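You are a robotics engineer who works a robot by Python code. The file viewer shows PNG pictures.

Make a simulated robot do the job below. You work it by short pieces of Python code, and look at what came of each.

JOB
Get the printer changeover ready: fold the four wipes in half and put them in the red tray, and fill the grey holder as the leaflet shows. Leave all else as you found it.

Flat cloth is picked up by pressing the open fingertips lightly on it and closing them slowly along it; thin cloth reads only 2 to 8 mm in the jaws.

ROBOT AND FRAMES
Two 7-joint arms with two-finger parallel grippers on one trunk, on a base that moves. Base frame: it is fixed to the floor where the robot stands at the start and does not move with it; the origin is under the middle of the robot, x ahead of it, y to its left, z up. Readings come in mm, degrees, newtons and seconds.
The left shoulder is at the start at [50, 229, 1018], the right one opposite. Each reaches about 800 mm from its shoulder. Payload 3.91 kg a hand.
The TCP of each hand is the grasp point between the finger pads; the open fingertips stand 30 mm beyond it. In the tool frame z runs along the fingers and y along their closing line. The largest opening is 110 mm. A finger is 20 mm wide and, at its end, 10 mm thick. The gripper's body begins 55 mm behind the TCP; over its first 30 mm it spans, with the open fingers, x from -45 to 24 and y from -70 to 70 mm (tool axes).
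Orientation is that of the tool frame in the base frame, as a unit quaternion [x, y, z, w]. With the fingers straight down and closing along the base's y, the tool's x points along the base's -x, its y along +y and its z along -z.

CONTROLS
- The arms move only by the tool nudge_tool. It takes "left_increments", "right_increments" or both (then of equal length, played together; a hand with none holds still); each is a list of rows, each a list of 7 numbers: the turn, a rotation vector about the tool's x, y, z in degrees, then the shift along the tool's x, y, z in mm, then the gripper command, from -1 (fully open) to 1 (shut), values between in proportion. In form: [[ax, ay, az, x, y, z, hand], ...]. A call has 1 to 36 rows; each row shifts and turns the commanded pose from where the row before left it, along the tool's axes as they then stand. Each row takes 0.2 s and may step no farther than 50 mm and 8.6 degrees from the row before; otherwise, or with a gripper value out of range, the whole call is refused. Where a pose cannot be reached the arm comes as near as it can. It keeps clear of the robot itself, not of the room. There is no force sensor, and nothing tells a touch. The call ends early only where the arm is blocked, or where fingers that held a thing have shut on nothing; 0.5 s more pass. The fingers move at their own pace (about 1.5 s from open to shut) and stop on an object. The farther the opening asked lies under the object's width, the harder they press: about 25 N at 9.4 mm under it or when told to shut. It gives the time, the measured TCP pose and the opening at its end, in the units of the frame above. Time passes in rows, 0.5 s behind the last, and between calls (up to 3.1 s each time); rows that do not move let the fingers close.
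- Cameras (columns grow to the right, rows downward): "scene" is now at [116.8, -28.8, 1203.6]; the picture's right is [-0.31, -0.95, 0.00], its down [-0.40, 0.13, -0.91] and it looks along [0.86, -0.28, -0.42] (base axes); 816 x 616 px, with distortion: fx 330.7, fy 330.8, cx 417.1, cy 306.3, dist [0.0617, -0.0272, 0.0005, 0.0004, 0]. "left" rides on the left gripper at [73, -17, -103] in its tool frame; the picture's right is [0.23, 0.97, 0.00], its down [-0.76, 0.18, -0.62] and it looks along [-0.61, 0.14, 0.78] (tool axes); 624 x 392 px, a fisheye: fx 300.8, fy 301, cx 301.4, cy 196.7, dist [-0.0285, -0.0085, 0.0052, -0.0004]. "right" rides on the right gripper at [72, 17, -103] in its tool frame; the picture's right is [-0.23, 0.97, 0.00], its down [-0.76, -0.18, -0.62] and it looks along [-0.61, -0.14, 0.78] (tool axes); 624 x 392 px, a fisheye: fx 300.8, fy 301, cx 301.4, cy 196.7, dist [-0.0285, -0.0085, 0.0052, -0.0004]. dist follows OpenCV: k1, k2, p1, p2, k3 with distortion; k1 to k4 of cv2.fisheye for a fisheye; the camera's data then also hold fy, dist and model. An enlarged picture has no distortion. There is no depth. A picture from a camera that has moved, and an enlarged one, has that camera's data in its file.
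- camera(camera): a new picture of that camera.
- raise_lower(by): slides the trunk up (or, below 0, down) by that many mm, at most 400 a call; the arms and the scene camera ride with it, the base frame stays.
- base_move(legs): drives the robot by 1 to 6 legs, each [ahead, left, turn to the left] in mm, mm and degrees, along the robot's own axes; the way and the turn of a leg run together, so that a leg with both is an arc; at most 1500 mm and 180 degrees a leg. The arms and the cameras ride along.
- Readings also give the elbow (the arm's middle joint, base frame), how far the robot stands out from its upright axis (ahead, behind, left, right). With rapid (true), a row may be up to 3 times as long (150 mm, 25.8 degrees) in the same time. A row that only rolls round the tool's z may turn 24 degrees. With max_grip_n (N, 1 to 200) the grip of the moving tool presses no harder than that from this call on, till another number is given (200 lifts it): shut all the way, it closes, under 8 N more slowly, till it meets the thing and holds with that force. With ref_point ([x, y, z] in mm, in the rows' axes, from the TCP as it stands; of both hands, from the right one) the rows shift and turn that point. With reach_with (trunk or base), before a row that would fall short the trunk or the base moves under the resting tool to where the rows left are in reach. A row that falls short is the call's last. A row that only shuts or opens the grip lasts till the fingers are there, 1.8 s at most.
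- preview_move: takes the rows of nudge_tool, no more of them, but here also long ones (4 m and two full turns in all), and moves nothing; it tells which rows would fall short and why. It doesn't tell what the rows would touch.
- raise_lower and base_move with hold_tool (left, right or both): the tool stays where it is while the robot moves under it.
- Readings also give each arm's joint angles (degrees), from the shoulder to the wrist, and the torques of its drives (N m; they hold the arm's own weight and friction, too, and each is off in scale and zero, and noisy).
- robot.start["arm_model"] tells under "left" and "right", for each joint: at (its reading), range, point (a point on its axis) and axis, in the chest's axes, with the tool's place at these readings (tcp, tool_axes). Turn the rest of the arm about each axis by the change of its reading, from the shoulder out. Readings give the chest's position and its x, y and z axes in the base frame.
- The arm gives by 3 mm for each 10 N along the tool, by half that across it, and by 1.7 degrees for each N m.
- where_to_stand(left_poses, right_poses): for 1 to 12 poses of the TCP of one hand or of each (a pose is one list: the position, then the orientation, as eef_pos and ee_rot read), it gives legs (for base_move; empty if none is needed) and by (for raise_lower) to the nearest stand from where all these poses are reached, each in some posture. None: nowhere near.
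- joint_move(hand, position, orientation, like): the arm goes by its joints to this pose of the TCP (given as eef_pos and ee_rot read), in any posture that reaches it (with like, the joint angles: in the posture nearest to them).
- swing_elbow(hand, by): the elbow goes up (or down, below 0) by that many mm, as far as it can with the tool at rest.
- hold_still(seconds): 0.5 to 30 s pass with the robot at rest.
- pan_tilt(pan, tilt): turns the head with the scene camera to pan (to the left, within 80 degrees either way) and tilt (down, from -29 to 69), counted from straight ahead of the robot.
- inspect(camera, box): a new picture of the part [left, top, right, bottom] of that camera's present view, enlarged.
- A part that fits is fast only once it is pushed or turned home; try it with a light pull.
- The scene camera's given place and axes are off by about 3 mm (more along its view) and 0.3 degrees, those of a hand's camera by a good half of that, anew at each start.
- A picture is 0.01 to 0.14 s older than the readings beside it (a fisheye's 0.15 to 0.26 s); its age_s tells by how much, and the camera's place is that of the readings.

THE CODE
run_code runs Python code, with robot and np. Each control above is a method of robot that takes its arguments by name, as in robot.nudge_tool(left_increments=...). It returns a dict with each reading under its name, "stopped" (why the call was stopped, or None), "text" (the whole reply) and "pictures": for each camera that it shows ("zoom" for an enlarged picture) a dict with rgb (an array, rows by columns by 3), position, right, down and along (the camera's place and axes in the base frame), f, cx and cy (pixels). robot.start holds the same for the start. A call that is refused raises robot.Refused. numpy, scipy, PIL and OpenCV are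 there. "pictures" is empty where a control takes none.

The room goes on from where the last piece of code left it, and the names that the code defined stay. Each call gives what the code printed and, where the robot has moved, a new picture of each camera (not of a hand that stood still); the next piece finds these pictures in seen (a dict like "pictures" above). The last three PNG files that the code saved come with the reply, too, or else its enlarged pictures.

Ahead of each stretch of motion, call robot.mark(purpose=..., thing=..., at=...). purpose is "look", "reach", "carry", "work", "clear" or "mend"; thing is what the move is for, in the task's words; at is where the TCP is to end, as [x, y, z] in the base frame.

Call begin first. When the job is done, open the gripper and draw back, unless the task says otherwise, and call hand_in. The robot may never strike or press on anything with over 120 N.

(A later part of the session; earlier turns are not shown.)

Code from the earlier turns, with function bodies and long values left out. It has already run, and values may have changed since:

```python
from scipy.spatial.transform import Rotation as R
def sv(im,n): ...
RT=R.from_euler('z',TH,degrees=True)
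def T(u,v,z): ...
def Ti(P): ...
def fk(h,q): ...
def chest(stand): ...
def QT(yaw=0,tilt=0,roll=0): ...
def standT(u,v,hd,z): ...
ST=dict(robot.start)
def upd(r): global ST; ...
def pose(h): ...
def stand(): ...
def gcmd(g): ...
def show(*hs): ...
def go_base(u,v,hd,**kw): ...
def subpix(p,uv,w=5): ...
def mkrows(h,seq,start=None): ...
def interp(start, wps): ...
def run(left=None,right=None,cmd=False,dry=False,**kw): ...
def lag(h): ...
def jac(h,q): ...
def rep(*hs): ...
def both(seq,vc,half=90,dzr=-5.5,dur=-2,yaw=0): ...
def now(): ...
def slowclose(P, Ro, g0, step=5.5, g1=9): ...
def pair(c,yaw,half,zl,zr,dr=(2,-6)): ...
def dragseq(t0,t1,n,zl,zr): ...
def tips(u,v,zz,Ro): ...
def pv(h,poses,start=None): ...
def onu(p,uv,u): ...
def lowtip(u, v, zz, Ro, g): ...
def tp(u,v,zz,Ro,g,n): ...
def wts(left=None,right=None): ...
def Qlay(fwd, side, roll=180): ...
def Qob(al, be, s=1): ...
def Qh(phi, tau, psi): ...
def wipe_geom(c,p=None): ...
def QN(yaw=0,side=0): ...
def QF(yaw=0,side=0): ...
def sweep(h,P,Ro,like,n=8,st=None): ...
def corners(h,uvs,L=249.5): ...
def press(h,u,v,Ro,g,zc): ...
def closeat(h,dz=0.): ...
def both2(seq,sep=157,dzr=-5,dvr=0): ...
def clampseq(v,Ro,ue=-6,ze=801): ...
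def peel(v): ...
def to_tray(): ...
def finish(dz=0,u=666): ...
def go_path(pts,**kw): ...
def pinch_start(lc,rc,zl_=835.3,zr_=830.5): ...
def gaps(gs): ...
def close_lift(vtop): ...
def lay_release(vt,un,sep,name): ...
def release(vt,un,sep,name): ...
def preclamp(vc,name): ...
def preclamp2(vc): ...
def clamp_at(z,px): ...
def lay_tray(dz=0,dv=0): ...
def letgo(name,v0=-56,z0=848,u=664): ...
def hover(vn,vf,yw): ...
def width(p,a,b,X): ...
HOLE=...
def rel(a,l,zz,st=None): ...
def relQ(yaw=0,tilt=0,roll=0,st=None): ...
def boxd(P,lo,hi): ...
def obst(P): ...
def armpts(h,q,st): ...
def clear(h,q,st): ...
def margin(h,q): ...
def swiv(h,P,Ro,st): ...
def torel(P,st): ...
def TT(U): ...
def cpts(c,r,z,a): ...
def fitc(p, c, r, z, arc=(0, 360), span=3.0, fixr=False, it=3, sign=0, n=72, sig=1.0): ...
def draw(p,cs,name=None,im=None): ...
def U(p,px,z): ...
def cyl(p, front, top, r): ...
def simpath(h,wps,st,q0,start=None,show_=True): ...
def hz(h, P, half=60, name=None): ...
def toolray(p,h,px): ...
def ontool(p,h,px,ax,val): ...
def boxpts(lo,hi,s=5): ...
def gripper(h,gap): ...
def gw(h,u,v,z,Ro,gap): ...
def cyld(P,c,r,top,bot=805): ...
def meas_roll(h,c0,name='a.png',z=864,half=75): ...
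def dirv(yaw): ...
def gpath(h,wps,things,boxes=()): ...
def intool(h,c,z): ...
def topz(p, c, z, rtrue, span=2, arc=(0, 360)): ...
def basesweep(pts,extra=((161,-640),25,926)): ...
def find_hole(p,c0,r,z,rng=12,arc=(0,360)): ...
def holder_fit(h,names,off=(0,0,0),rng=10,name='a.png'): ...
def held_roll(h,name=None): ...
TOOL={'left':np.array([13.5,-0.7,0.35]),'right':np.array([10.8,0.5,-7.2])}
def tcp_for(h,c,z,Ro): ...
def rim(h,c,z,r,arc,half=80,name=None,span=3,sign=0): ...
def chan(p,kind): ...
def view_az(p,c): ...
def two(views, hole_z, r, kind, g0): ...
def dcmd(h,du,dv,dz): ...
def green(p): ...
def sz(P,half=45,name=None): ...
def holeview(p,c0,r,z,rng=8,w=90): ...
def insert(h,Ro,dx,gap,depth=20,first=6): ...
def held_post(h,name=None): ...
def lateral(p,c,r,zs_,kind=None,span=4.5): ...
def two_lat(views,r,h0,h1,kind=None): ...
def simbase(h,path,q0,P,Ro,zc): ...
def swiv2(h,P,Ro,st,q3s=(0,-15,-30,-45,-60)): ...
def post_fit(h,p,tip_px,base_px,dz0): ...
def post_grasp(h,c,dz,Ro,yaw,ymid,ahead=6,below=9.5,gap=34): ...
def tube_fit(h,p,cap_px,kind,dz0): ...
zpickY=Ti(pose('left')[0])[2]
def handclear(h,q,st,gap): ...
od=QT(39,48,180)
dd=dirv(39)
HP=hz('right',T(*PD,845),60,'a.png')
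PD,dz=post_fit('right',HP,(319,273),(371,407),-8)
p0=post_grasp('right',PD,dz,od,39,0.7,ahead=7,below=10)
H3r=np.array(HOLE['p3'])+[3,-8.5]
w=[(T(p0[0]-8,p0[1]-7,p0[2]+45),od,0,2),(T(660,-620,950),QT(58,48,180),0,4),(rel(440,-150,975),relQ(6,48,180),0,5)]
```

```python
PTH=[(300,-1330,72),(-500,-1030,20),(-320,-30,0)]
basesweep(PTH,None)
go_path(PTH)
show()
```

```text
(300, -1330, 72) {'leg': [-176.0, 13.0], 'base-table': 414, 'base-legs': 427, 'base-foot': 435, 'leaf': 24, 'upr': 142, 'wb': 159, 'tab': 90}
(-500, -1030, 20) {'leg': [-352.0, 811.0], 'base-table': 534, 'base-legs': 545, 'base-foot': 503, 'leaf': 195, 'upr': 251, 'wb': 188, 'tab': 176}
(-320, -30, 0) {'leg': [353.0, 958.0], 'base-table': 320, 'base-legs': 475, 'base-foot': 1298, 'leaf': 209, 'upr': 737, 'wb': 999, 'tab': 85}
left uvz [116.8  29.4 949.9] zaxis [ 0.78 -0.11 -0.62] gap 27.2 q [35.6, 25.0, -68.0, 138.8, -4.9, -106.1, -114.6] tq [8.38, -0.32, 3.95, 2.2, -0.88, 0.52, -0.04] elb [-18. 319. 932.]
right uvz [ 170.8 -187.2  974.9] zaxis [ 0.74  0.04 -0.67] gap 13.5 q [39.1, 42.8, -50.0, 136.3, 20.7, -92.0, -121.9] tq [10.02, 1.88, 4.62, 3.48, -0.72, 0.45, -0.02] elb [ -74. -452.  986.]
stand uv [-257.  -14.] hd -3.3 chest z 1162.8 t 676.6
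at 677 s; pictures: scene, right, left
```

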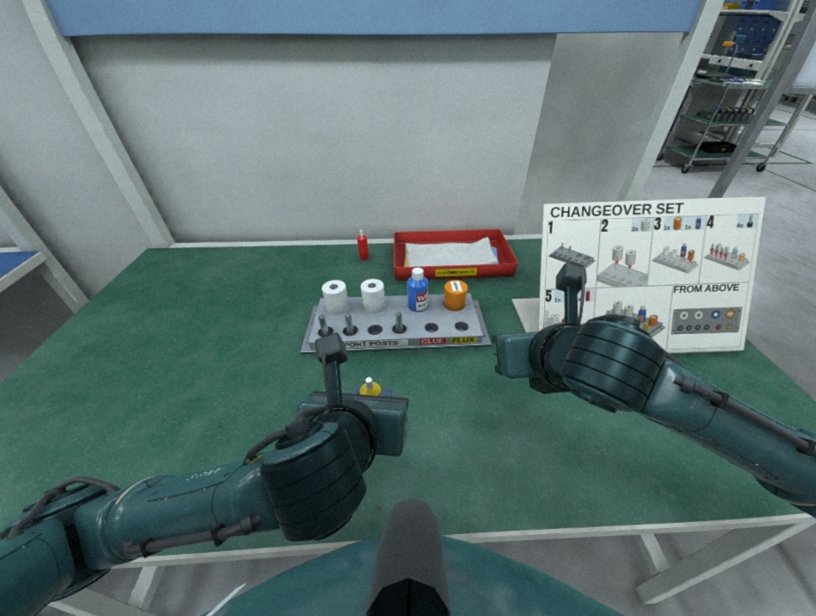

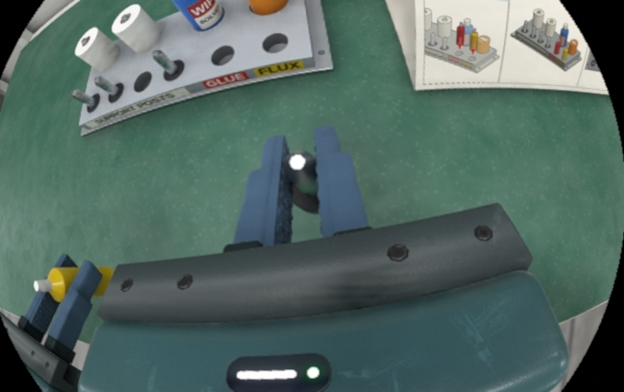

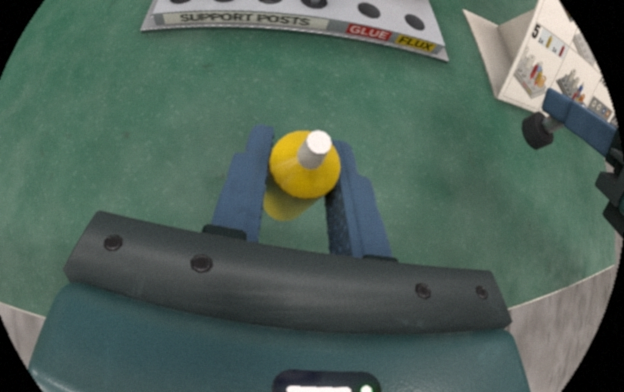

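```python
od2=QT(10,48,180); d3=dirv(10)
Ph=tcp_for('right',H3r,826.5+66.5+9,od2)
wr=[(tcp_for('right',H3r-70*d3,826.5+66.5+40,od2),od2,0,6),(Ph+RT.apply([*(-8*d3),5]),od2,0,2),(Ph,od2,0,1)]
wl=[(T(225,215,975),QT(-15,52,180),0,6),(T(225,215,975),QT(-15,52,180),0,3)]
simpath('right',wr,stand(),ST['right_joint angles']); simpath('left',wl,stand(),ST['left_joint angles'])
print(gpath('right',[(a,b,14,n) for a,b,_,n in wr]+[(Ph-[0,0,29],od2,26,2)],{'p2':((371,87),7.5,874),'p4':((371,-17),7.5,874),'roll2':((447,38),25,893)}))
run(left=wl,right=wr); upd(robot.hold_still(seconds=0.5)); print(lag('right'))
t=held_post('right')
zs=sz(T(*HOLE['p3'],845),35); zl=hz('left',T(373,47,848),25)
v1=holeview(zs,HOLE['p3'],16.3,833,5,w=80); v2=holeview(zl,(373,47),16.3,838.5,8,w=85)
x=two_lat([v1,v2],14.9,15,23)
for nm,(p,c,z) in (('b.png',v1),('c.png',v2)): draw(p,[(c,16.3,z),(c+x,14.9,z+9),(c+x,14.9,z+27)],nm)
```

```text
right q [  55.   -3.  -64.   66.   11.  -64. -129.] err 0.1 marg 13 {'leaf': 208, 'upr': 769, 'sign': 457, 'wb': 999, 'cab': 843, 'tab': 86}
left q [  34.   70.  -44.  132.   34.  -58. -128.] err 1.4 marg 3 {'leaf': 388, 'upr': 970, 'sign': 571, 'wb': 999, 'cab': 991, 'tab': 84}
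{'p2': 15.1, 'p4': 16.2, 'roll2': 28.1, 'table': np.float64(30.3)}
[-0.25 -0.26  0.04]
tip (array([370.18,  35.48]), 2.96, 0.01) [11.81  0.67 -2.19] base ahead -0.49
  hole (array([368.18,  43.43]), 16.21, 0.04)
  hole (array([374.13,  44.3 ]), 16.46, 0.07)
  az -173 left edges [16.5 16.2 18.  14.6 16.1] right [17.7 17.7 17.9 18.3 18.7] off -0.85
  az 132 left edges [16.5 16.4 16.4 16.4 16.4] right [13.9 14.  14.  14.  14. ] off 1.2
du,dv [ 2.17 -0.59]
at 679 s; pictures: scene, right, left, b.png, c.png
```

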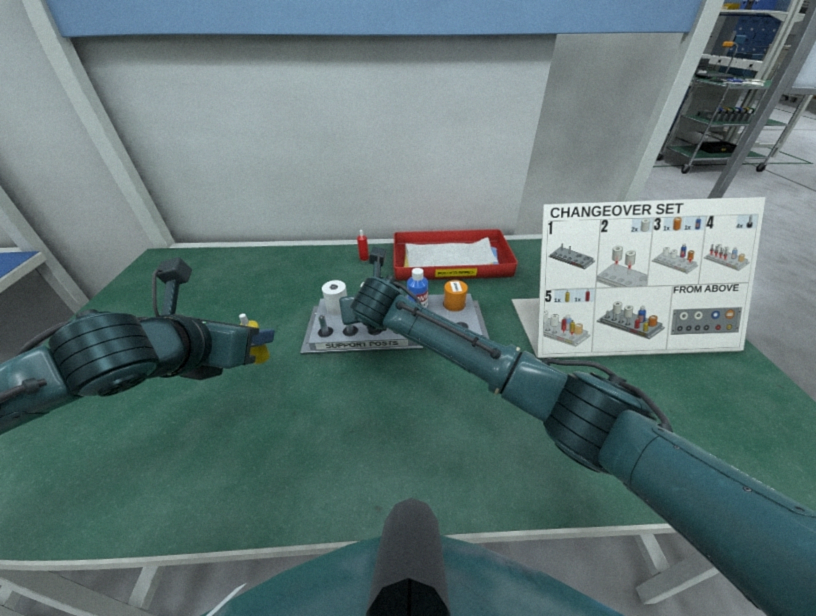

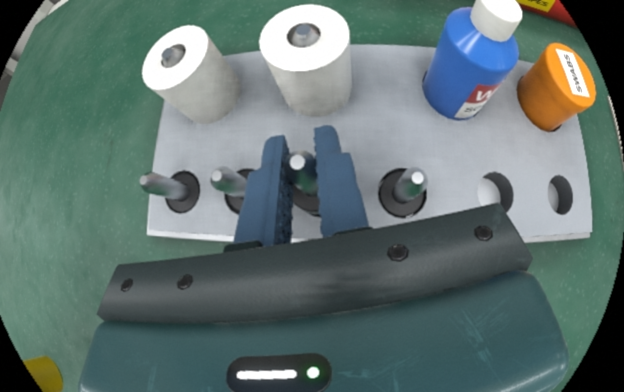

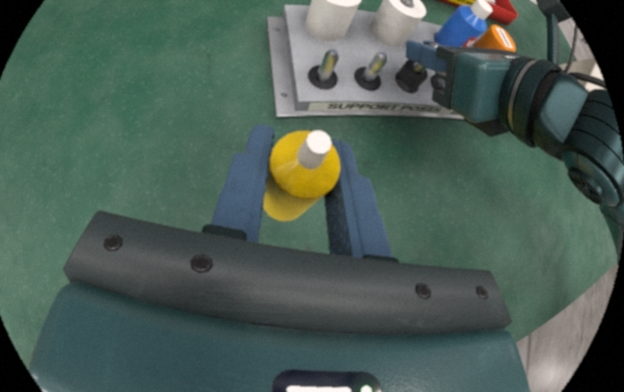

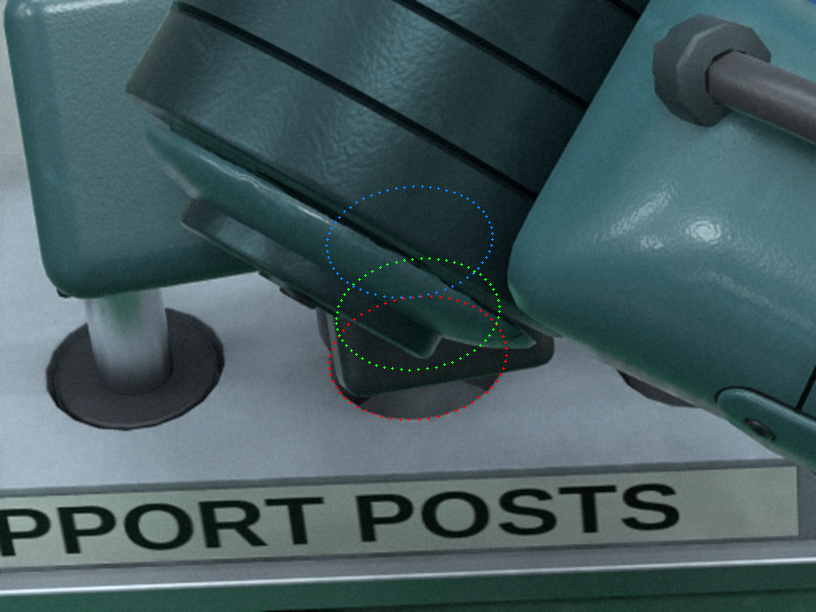

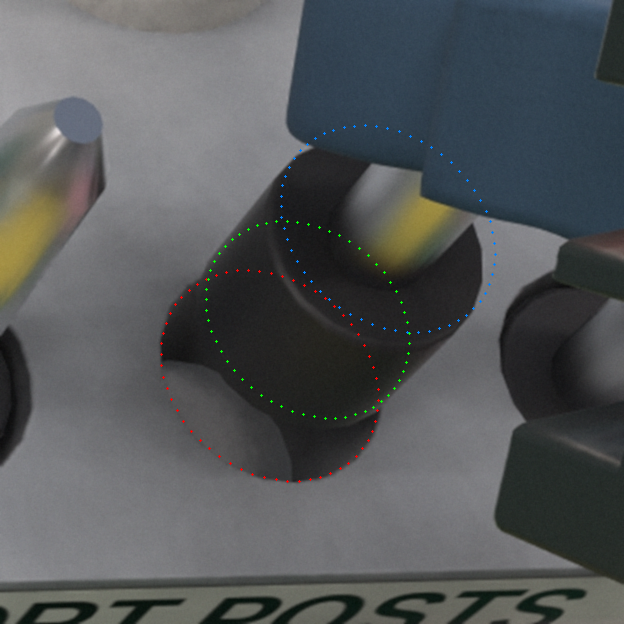

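```python
xr,HRr=holder_fit('right',['p4','p1','glue','flux'],off=(3,-8.5,-6.6),rng=4,name='a.png')
bot=t[0]-0.3*d3; print('hole',HRr['p3'],'post',bot,'d',bot-HRr['p3'],'lateral in left view',((bot-HRr['p3'])@dirv(132+270)).round(2))
print('gap',Ti(pose('right')[0]+pose('right')[1].apply(TOOL['right']))[2]-66.5-833-xr[2])
```

```text
p4 [369.48 -18.71] 16.22 0.05 d [  1.8 -10.2]
  p1 [371.54 136.61] 16.19 0.04 d [  3.8 -11. ]
  glue [368.54 -87.19] 15.28 0.04 d [ 0.5 -9.8]
  flux [ 367.83 -151.8 ] 15.17 0.04 d [-0.2 -9.5]
off [  1.93 -10.87  -7.57  -0.81] res 0.16
hole [370.24  33.05] post [369.88  35.43] d [-0.36  2.38] lateral in left view 1.33
gap 10.090461902504988
at 679 s; pictures: a.png
```

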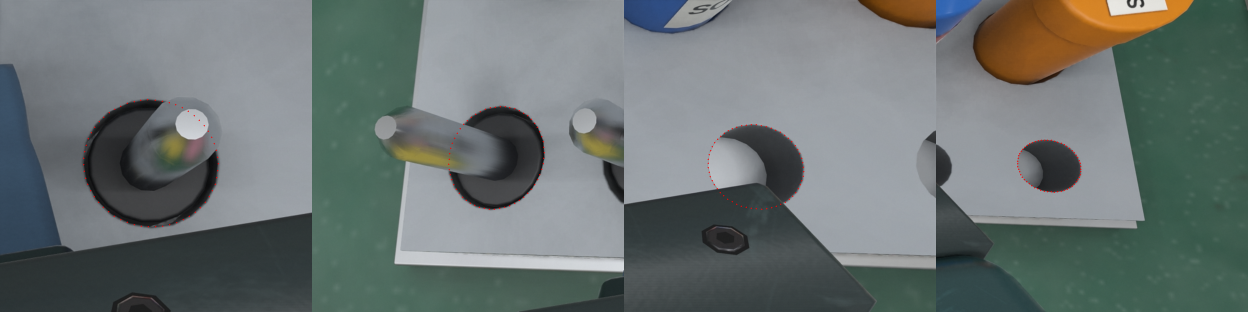

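```python
insert('right',od2,(-0.4,2.3),10.0,depth=20.5)
zl=hz('left',T(373,47,848),25,'b.png')
```

```text
lag [-0.25 -0.26  0.04] [-0.18 -0.12  0.04] 13.5
lag [ 0.1  -0.35  0.94] [364.59  32.63 862.2 ]
at 682 s; pictures: scene, right, b.png
```

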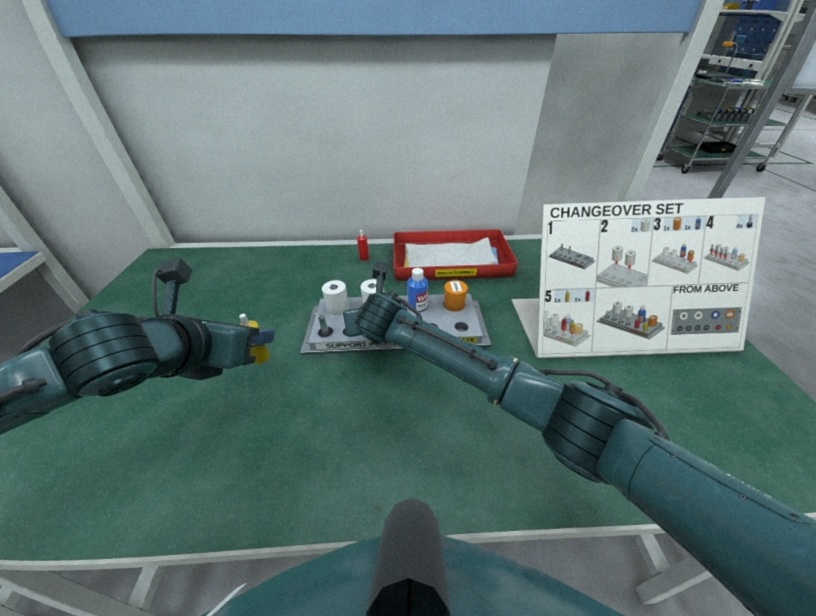

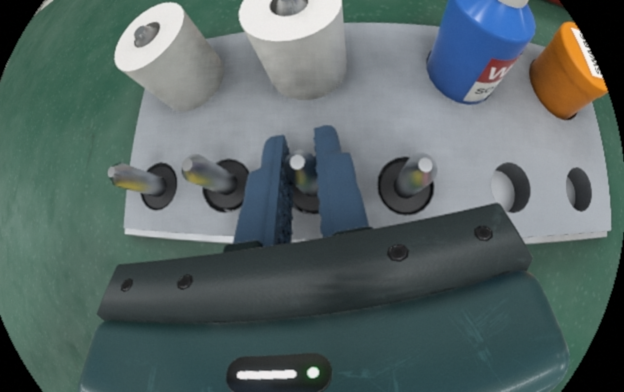

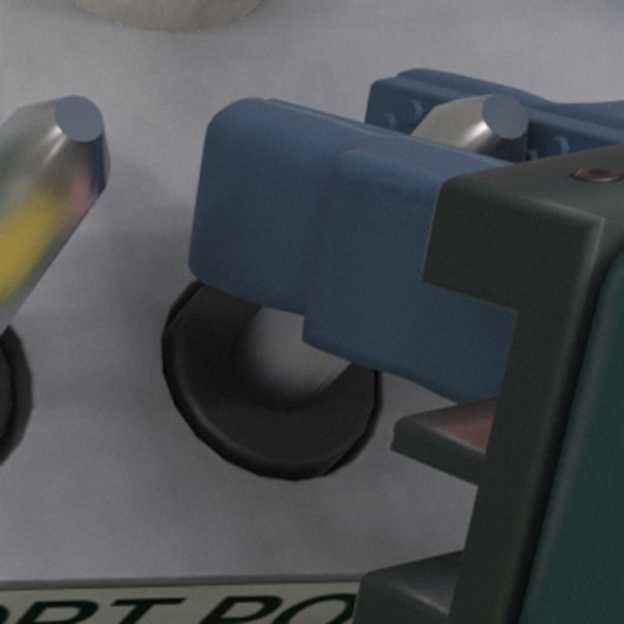

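```python
robot.mark(purpose='clear',thing='support post in third hole',at=[float(a) for a in rel(430,-285,985)])
P0=dcmd('right',0,0,0.6); p0=Ti(P0)
run(right=[(P0,od2,27,1)],cmd=True)
oy2=QT(-25,52,180); df=dirv(-25); HF=np.array(HOLE['flux'])+[6.5,2.5]
robot.mark(purpose='carry',thing='yellow tube into the FLUX hole',at=[float(a) for a in tcp_for('left',HF,838+70,oy2)])
Ph=tcp_for('left',HF,838.5+90+9,oy2); Pl,Rl=pose('left')
wr=[(T(*(p0[:2]-22*d3),p0[2]+52),od2,30,2),(T(260,-130,965),QT(8,45,180),45,5),(rel(430,-285,985),relQ(8,42,180),60,5),(rel(430,-285,985),relQ(8,42,180),60,6)]
wl=[(Pl,Rl,0,6),(T(280,-30,955),QT(-22,52,180),0,6),(Ph+RT.apply([*(-55*df),22]),oy2,0,3),(Ph+RT.apply([*(-8*df),4]),oy2,0,2),(Ph,oy2,0,1)]
simpath('right',wr,stand(),ST['right_joint angles']); simpath('left',wl,stand(),ST['left_joint angles'])
print(gpath('left',[(a,b,28,n) for a,b,_,n in wl]+[(Ph-[0,0,29],oy2,42,2)],{'p4':((372,-6),7.5,886),'jar':((450,-135),26,888),'bottle':((450,-50),23,937)}))
print(gpath('right',wr,{'p2':((371,87),7.5,874),'p4':((370,-18),7.5,874),'p3':((370,33),7.2,873)}))
run(left=wl,right=wr); upd(robot.hold_still(seconds=0.5)); print(lag('left'))
zs=sz(T(*HOLE['flux'],845),35); zr=hz('right',T(369,-151,838),25)
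v1=holeview(zs,HOLE['flux'],15.25,833,5,w=80); v2=holeview(zr,(368,-151),15.25,826.5,8,w=85)
x=two_lat([v1,v2],14,14,24,'yellow')
for nm,(p,c,z) in (('b.png',v1),('c.png',v2)): draw(p,[(c,15.25,z),(c+x,14,z+9)],nm)
```

```text
right q [  32.   77.  -37.  136.   49.  -66. -130.] err 0.1 marg 8 {'leaf': 167, 'upr': 697, 'sign': 466, 'wb': 999, 'cab': 852, 'tab': 83}
left q [  57.   -1.  -65.   65.   16.  -55. -136.] err 0.1 marg 12 {'leaf': 112, 'upr': 679, 'sign': 454, 'wb': 999, 'cab': 844, 'tab': 95}
{'p4': 52.8, 'jar': 16.1, 'bottle': 60.1, 'table': np.float64(43.9)}
{'p2': 18.7, 'p4': 13.8, 'p3': 5.8, 'table': np.float64(38.1)}
[ 1.86 -0.27  1.57]
  hole (array([ 368.44, -142.6 ]), 15.25, 0.03)
  hole (array([ 372.5 , -149.85]), 15.41, 0.07)
  az 166 left edges [12.8 12.9 16.6 15.1 16.3] right [10.6 12.  12.7 12.8 12.8] off 1.2
  az -140 left edges [11.6  9.8 10.2 10.2 10.2] right [16.2 17.1 17.5 17.5 17.5] off -3.65
du,dv [ 5.58 -0.11]
at 688 s; pictures: scene, right, left, b.png, c.png
```

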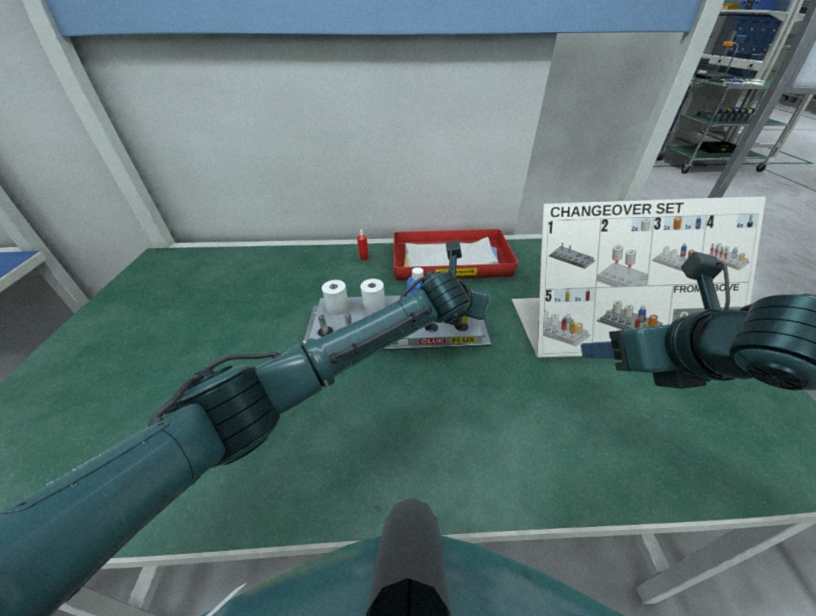

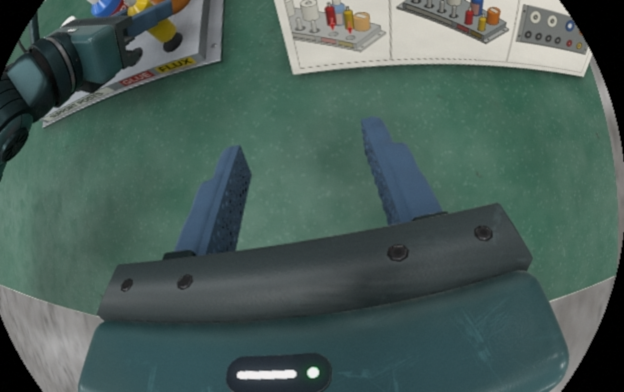

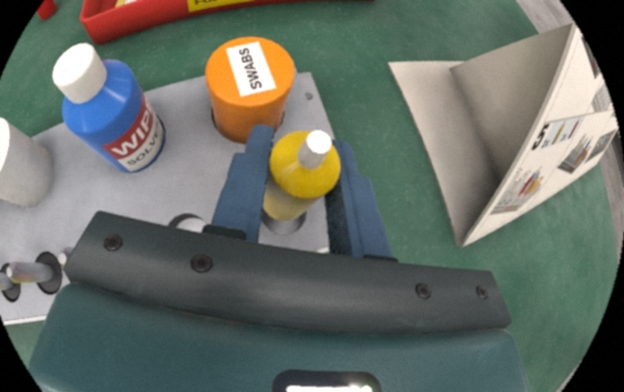

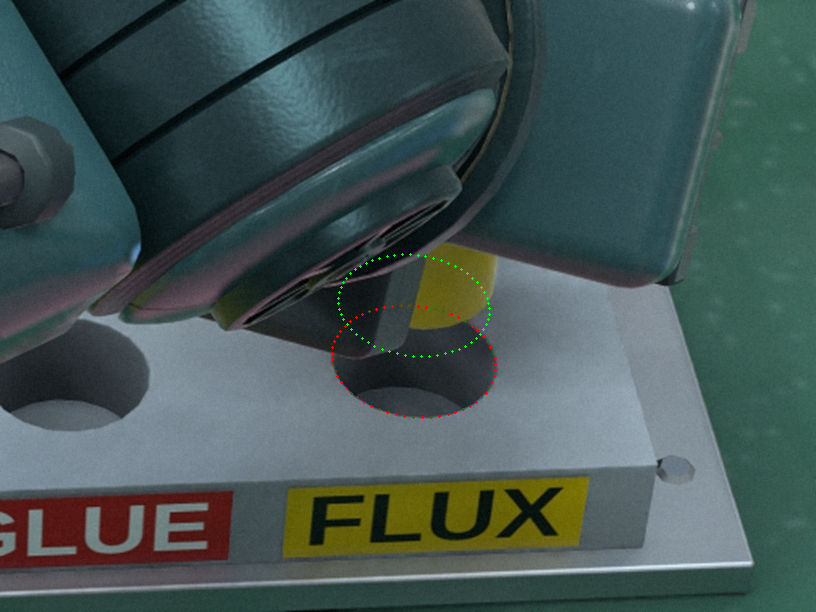

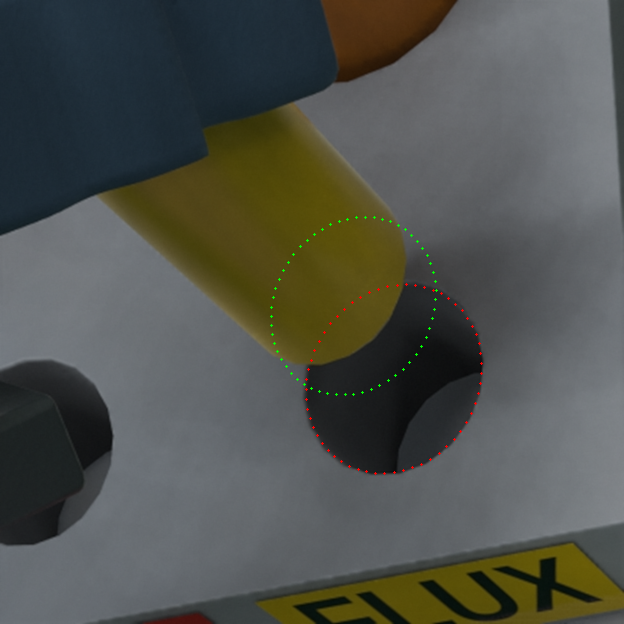

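```python
zl=hz('left',T(374,-140,845),45)
az=view_az(zl,HF); v3=holeview(zl,HF-[3,0],15.25,837,7,w=75)
def multi(views,r,kind,x0,g0):
    # views: (picture, hole centre, hole z, arc about the view's azimuth)
    x=np.array([*x0,g0],float)
    for it in range(3):
        A=[];b=[];txt=[]
        for p,hc_,z,arc in views:
            az=view_az(p,hc_); o=Ti(p['position']); c0=hc_+x[:2]
            jc=fitc(chan(p,kind),c0,r,z+x[2],arc=(az+arc[0],az+arc[1]),span=3.0,sign=-1,it=4,fixr=True,n=120); d=jc[0]-c0
            k=np.linalg.norm(o[:2]-c0)/(o[2]-z-x[2]); a=dirv(az+180); l=dirv(az+270); A+=[[*l,0],[*a,k]]; b+=[d@l,d@a]; txt.append(jc[2])
        dx=np.linalg.lstsq(np.array(A),np.array(b),rcond=None)[0]; x+=dx
    print('du,dv,gap',x.round(2),'res',(np.array(A)@dx-b).round(2),txt); return x
x=multi([(*v1,(5,85)),(*v2,(-80,80)),(*v3,(-70,70))],13.95,'yellow',(5,-2),14.5)
for nm,(p,c,z) in (('a.png',v3),('b.png',v1),('c.png',v2)): draw(p,[(c,15.25,z),(c+x[:2],13.95,z+x[2])],nm)
```

```text
hole (array([ 369.04, -139.9 ]), 14.69, 0.08)
du,dv,gap [ 5.75 -0.29 15.89] res [ 0.02  0.15 -0.29 -0.06 -0.06 -0.4 ] [0.04, 0.04, 0.05]
at 688 s; pictures: a.png, b.png, c.png
```

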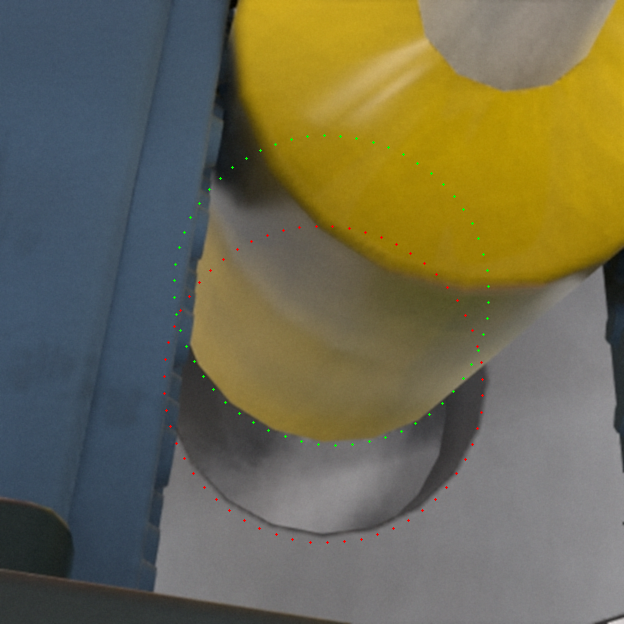

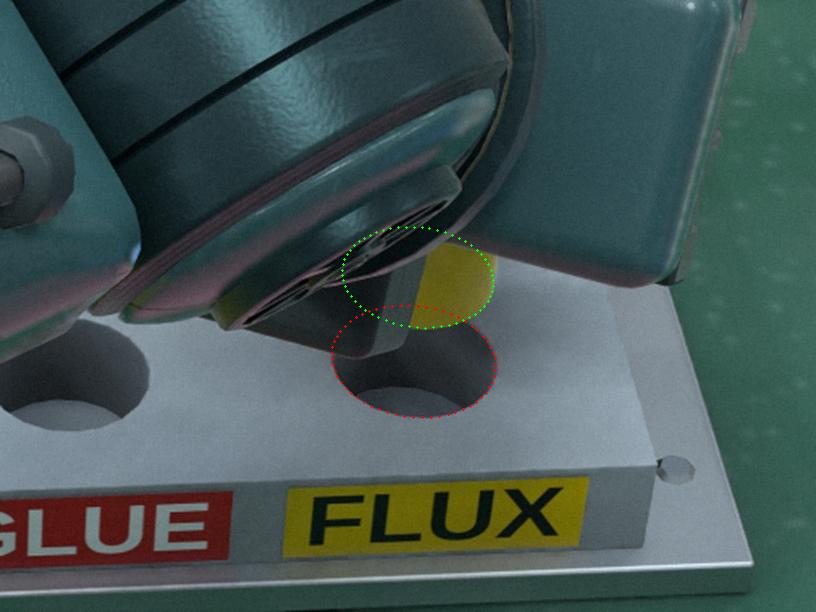

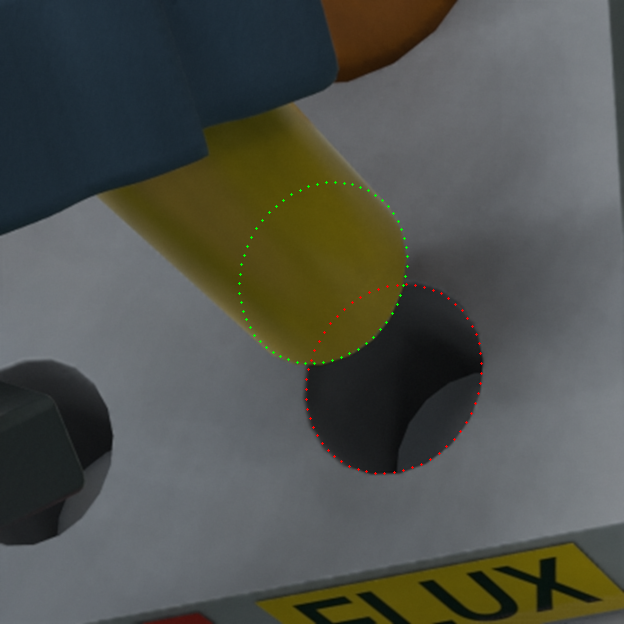

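```python
Pn=pose('left')[0]+RT.apply([-x[0],-x[1],-(x[2]-5.5)])
run(left=[(Pn,oy2,0,2)],cmd=True); upd(robot.hold_still(seconds=0.5)); print(lag('left'))
zs=sz(T(*HOLE['flux'],845),35); zr=hz('right',T(369,-151,838),25); zl=hz('left',T(370,-140,840),45)
v1=holeview(zs,v1[1],15.25,833,1,w=60); v2=holeview(zr,v2[1],15.25,826.5,1,w=80)
x=multi([(*v2,(-80,80)),(*v1,(15,85))],13.95,'yellow',(0,0),5.5)
for nm,(p,c,z) in (('b.png',v1),('c.png',v2)): draw(p,[(c,15.25,z),(c+x[:2],13.95,z+x[2])],nm)
sv(zl['rgb'],'a.png')
```

```text
[ 1.62 -0.35  1.69]
  hole (array([ 368.49, -142.52]), 15.31, 0.04)
  hole (array([ 372.52, -149.84]), 15.49, 0.04)
du,dv,gap [ 1.26 -0.25  7.37] res [-0.02  0.03 -0.02 -0.03] [0.04, 0.04]
at 689 s; pictures: scene, left, b.png, c.png, a.png
```

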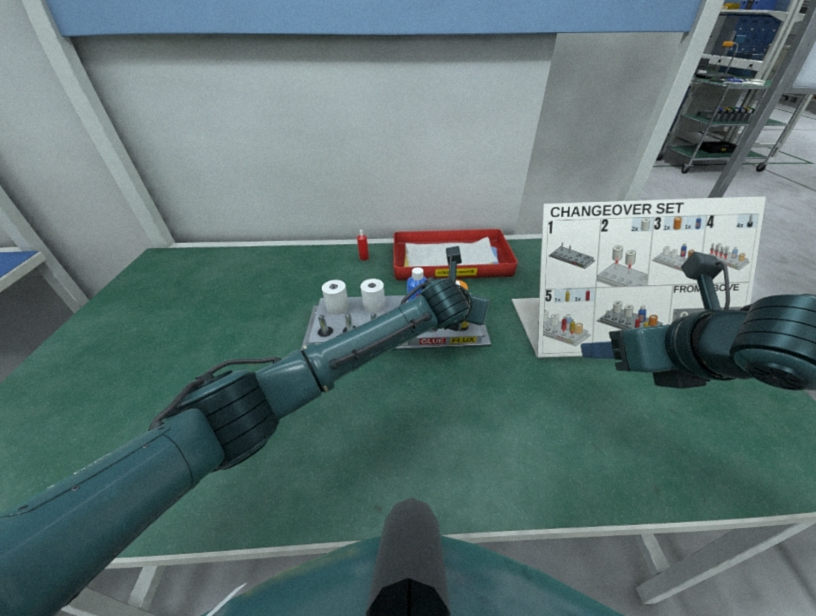

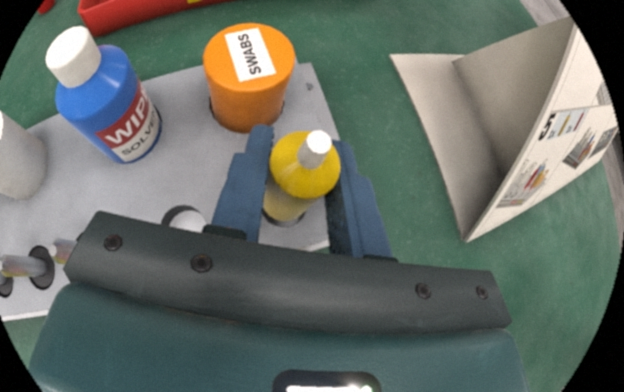

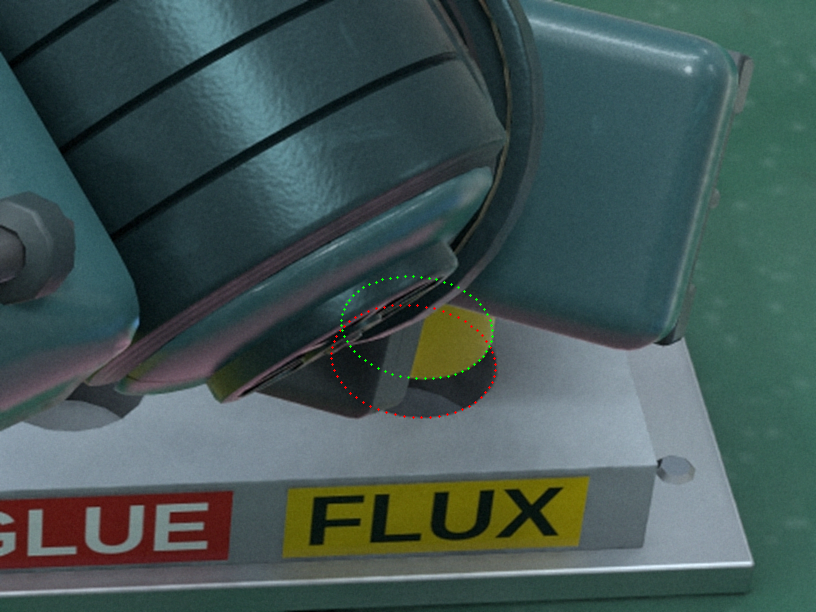

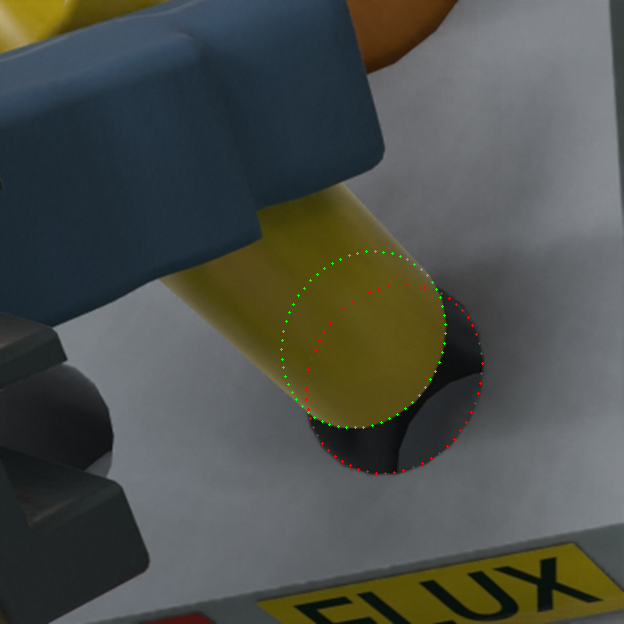

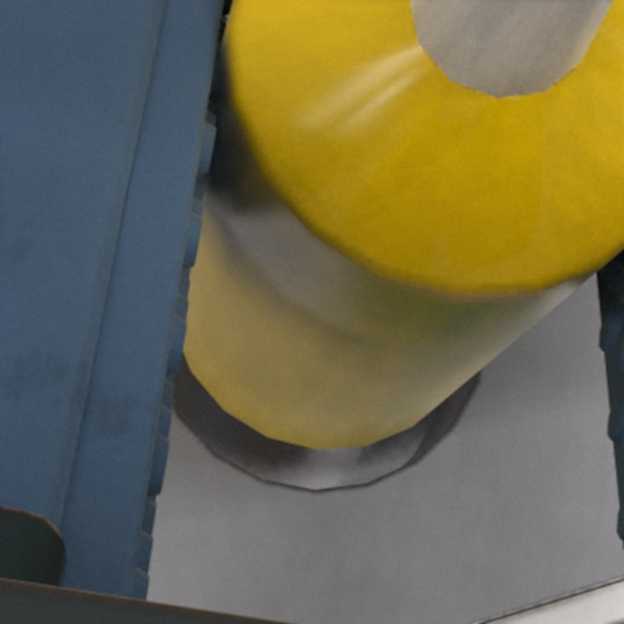

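```python
insert('left',oy2,(1.26,-0.25),6.8,depth=20.3)
print(zpickY)
zr=hz('right',T(369,-151,838),25,'b.png')
```

```text
lag [ 1.62 -0.35  1.69] [ 1.5  -0.35  0.89] 27.2
lag [ 1.96 -0.8   2.49] [ 366.13 -139.83  870.8 ]
862.0
at 691 s; pictures: scene, left, b.png
```

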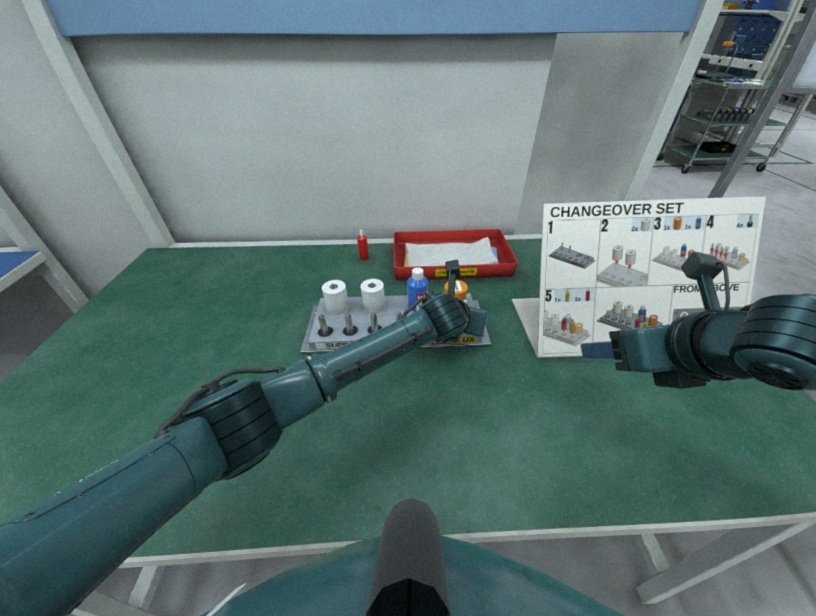

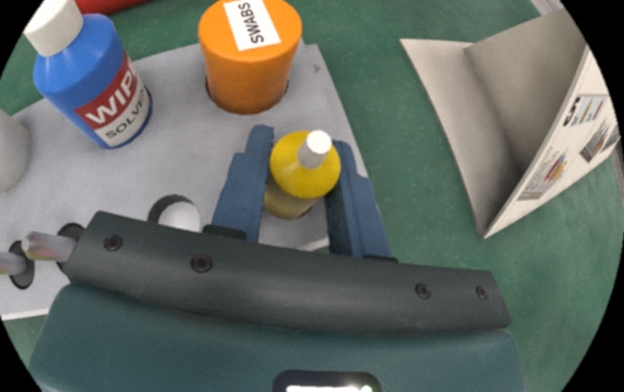

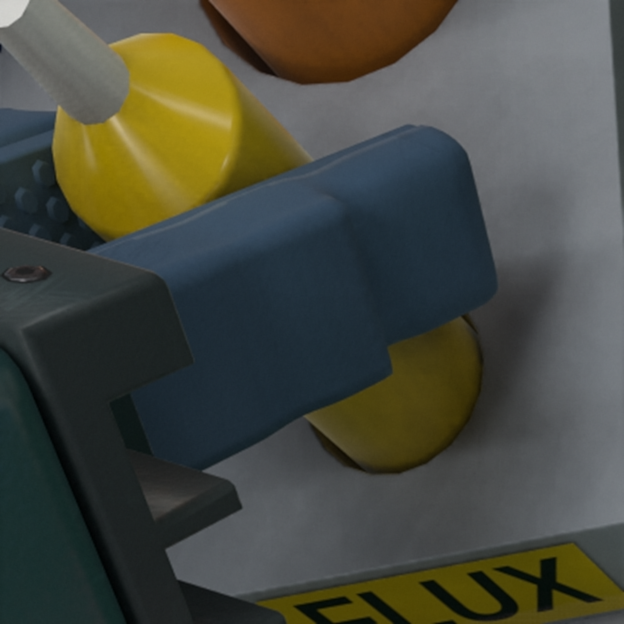

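```python
robot.mark(purpose='clear',thing='yellow tube',at=[float(a) for a in T(400,70,1005)])
P0=dcmd('left',0,0,0.8); p0=Ti(P0)
run(left=[(P0,oy2,42,1)],cmd=True)
w=[(T(*(p0[:2]-32*df),p0[2]+45),oy2,44,2),(T(335,-70,985),QT(-18,52,180),46,3),(T(400,70,1005),QT(-8,52,180),48,4)]
print(gpath('left',w,{'tube':((370,-140),14,882),'cap':((370,-140),5,905),'p4':((372,-6),7.5,886),'jar':((450,-135),26,888),'bottle':((450,-50),23,937),'roll':((448,51),25,905)}))
run(left=w,cmd=True)
RT_=np.array([706.,93]); zrd=sz(T(705,91,850),40,'a.png'); az=view_az(zrd,RT_); print(fitc(chan(zrd,'red'),(705,91),14,806,arc=(az-85,az+85),span=4,sign=-1))
SR=(-214,45,-52,1162); st=standT(*SR); ort=QT(8,52,180); dr=dirv(8)
q=simbase('left',[SR[:3]],ST['left_joint angles'],*pose('left'),1162)
q=simpath('left',[(T(560,75,975),ort,0,4),(T(*(RT_-52*dr),905),ort,0,3),(T(*(RT_-6*dr),867),ort,0,2)],st,q)
q=simpath('left',[(T(690,88,920),ort,0,2),(T(560,60,1010),QT(0,52,180),0,4),(T(340,-45,1010),QT(-22,52,180),0,6),(T(366,-73,905),QT(-22,52,180),0,3),(T(366,-73,875),QT(-22,52,180),0,1)],st,q)
```

```text
{'tube': 5.2, 'cap': 14.2, 'p4': 56.6, 'jar': 25.1, 'bottle': 56.5, 'roll': 70.2, 'table': np.float64(46.1)}
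(array([701.04,  91.71]), 15.45, 0.09)
after base [ 32. 111. -52. 136.  31. -65. -77.] 0.2
left q [  48.   58.  -48.   40.   28.  -41. -119.] err 0.2 marg 16 {'leaf': 277, 'upr': 702, 'sign': 224, 'wb': 999, 'cab': 517, 'tab': 58}
left q [ 30.  71. -58. 122.   8. -74. -86.] err 0.1 marg 4 {'leaf': 165, 'upr': 700, 'sign': 190, 'wb': 999, 'cab': 522, 'tab': 66}
at 694 s; pictures: scene, left, a.png
```

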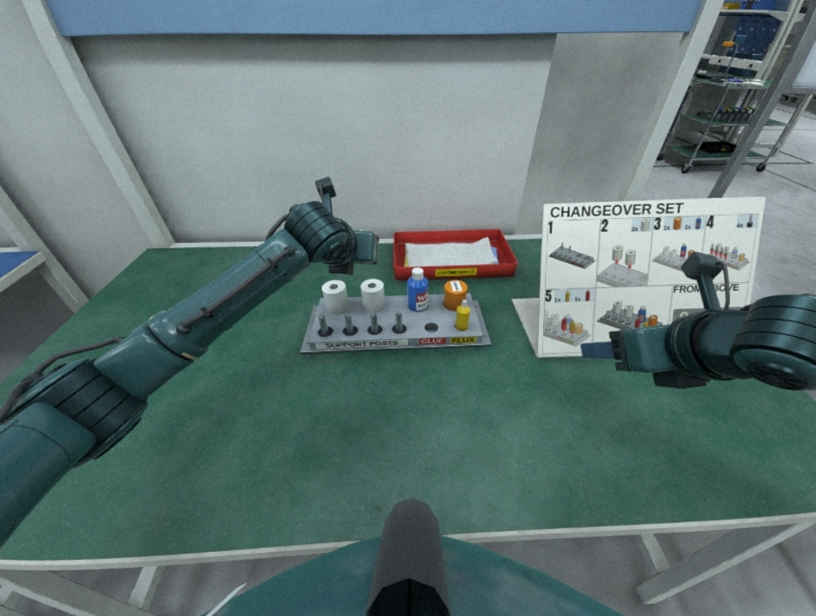

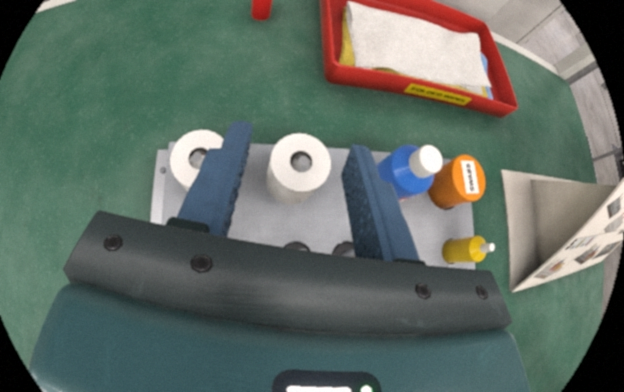

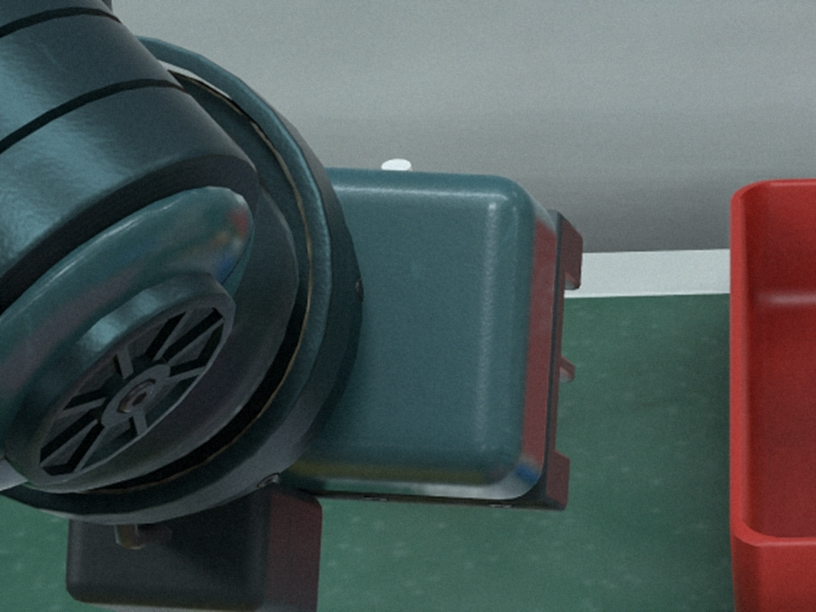

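```python
P1=T(505,80,1000); o1=QT(3,52,180)
q1=simpath('left',[(P1,o1,0,3)],stand(),ST['left_joint angles'])
for SR in [(-213,70,-52,1162),(-213,55,-50,1162)]:
    st=standT(*SR)
    q=simbase('left',[SR[:3]],q1,P1,o1,1162)
    q=simpath('left',[(T(*(RT_-52*dr),905),ort,0,4),(T(*(RT_-6*dr),867),ort,0,2)],st,q)
    q=simpath('left',[(T(690,88,920),ort,0,2),(T(580,30,1012),QT(-3,52,180),0,4),(T(400,-80,1012),QT(-22,52,180),0,5),(T(358,-70,930),QT(-22,52,180),0,2),(T(366,-73,875),QT(-22,52,180),0,2)],st,q)
```

```text
left q [  70.    9.  -53.   50.   19.  -60. -137.] err 0.1 marg 31 {'leaf': 281, 'upr': 757, 'sign': 295, 'wb': 999, 'cab': 712, 'tab': 170}
after base [ 31.  91. -40. 112.  35. -74. -91.] 0.2
left q [  50.   54.  -45.   38.   23.  -43. -120.] err 0.2 marg 35 {'leaf': 287, 'upr': 702, 'sign': 224, 'wb': 999, 'cab': 517, 'tab': 58}
left q [ 29.  65. -55. 120.   7. -76. -91.] err 0.1 marg 17 {'leaf': 165, 'upr': 687, 'sign': 190, 'wb': 999, 'cab': 522, 'tab': 66}
after base [ 31.  90. -39. 112.  34. -73. -93.] 0.2
left q [  51.   52.  -44.   36.   23.  -42. -122.] err 0.2 marg 34 {'leaf': 287, 'upr': 702, 'sign': 224, 'wb': 999, 'cab': 517, 'tab': 58}
left q [ 29.  65. -54. 120.   7. -75. -92.] err 0.1 marg 17 {'leaf': 165, 'upr': 687, 'sign': 190, 'wb': 999, 'cab': 522, 'tab': 66}
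at 694 s; pictures: none, as the robot has not moved
```

```python
robot.mark(purpose='reach',thing='red tube',at=[float(a) for a in T(*(RT_-6*dr),867)])
run(left=[(P1,o1,48,3)])
go_base(-213,70,-52,hold_tool='left')
show()
w=[(T(*(RT_-56*dr),908),ort,48,4),(T(*(RT_-52*dr),905),ort,48,1)]
simpath('left',w+[(T(*(RT_-6*dr),867),ort,0,2)],stand(),ST['left_joint angles'])
print(gpath('left',w+[(T(*(RT_-6*dr),867),ort,46,2)],{'tube':(RT_,14,880),'roll1':((448,136),25,905),'roll2':((448,51),25,905)},[((585,-330,800),(790,6,852))]))
run(left=w); upd(robot.hold_still(seconds=0.5))
show('left')
HY=hz('left',T(*RT_,862),70,'a.png')
```

```text
left uvz [505.7  85.  999. ] zaxis [ 0.79  0.05 -0.61] gap 48.2 q [23.2, 90.3, -32.3, 111.2, 34.0, -73.9, -91.7] tq [6.76, 11.46, 6.35, -1.19, -0.77, 0.16, 0.06] elb [ 249.  353. 1161.]
right uvz [-173.2 -444.8  983.3] zaxis [ 0.49 -0.46 -0.74] gap 60.5 q [29.1, 76.5, -33.5, 135.2, 48.7, -66.0, -131.0] tq [7.5, 6.15, 5.28, 1.7, -0.4, 0.4, -0.01] elb [-565. -338. 1098.]
stand uv [-215.   75.] hd -51.8 chest z 1162.7 t 703.0
left q [  50.   51.  -39.   35.   20.  -43. -122.] err 0.2 marg 33 {'leaf': 291, 'upr': 702, 'sign': 224, 'wb': 999, 'cab': 517, 'tab': 58}
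{'tube': 9.0, 'roll1': 58.1, 'roll2': 59.8, 'box0': np.float64(34.3), 'table': np.float64(35.7)}
left uvz [654.2  85.8 905.2] zaxis [ 0.78  0.11 -0.61] gap 48.2 q [38.7, 61.0, -34.5, 62.6, 20.5, -57.4, -114.3] tq [10.83, 10.78, 5.37, 0.38, -0.69, 0.49, -0.01] elb [ 273.  252. 1048.]
stand uv [-215.   75.] hd -51.8 chest z 1162.7 t 705.1
at 705 s; pictures: scene, right, left, a.png
```

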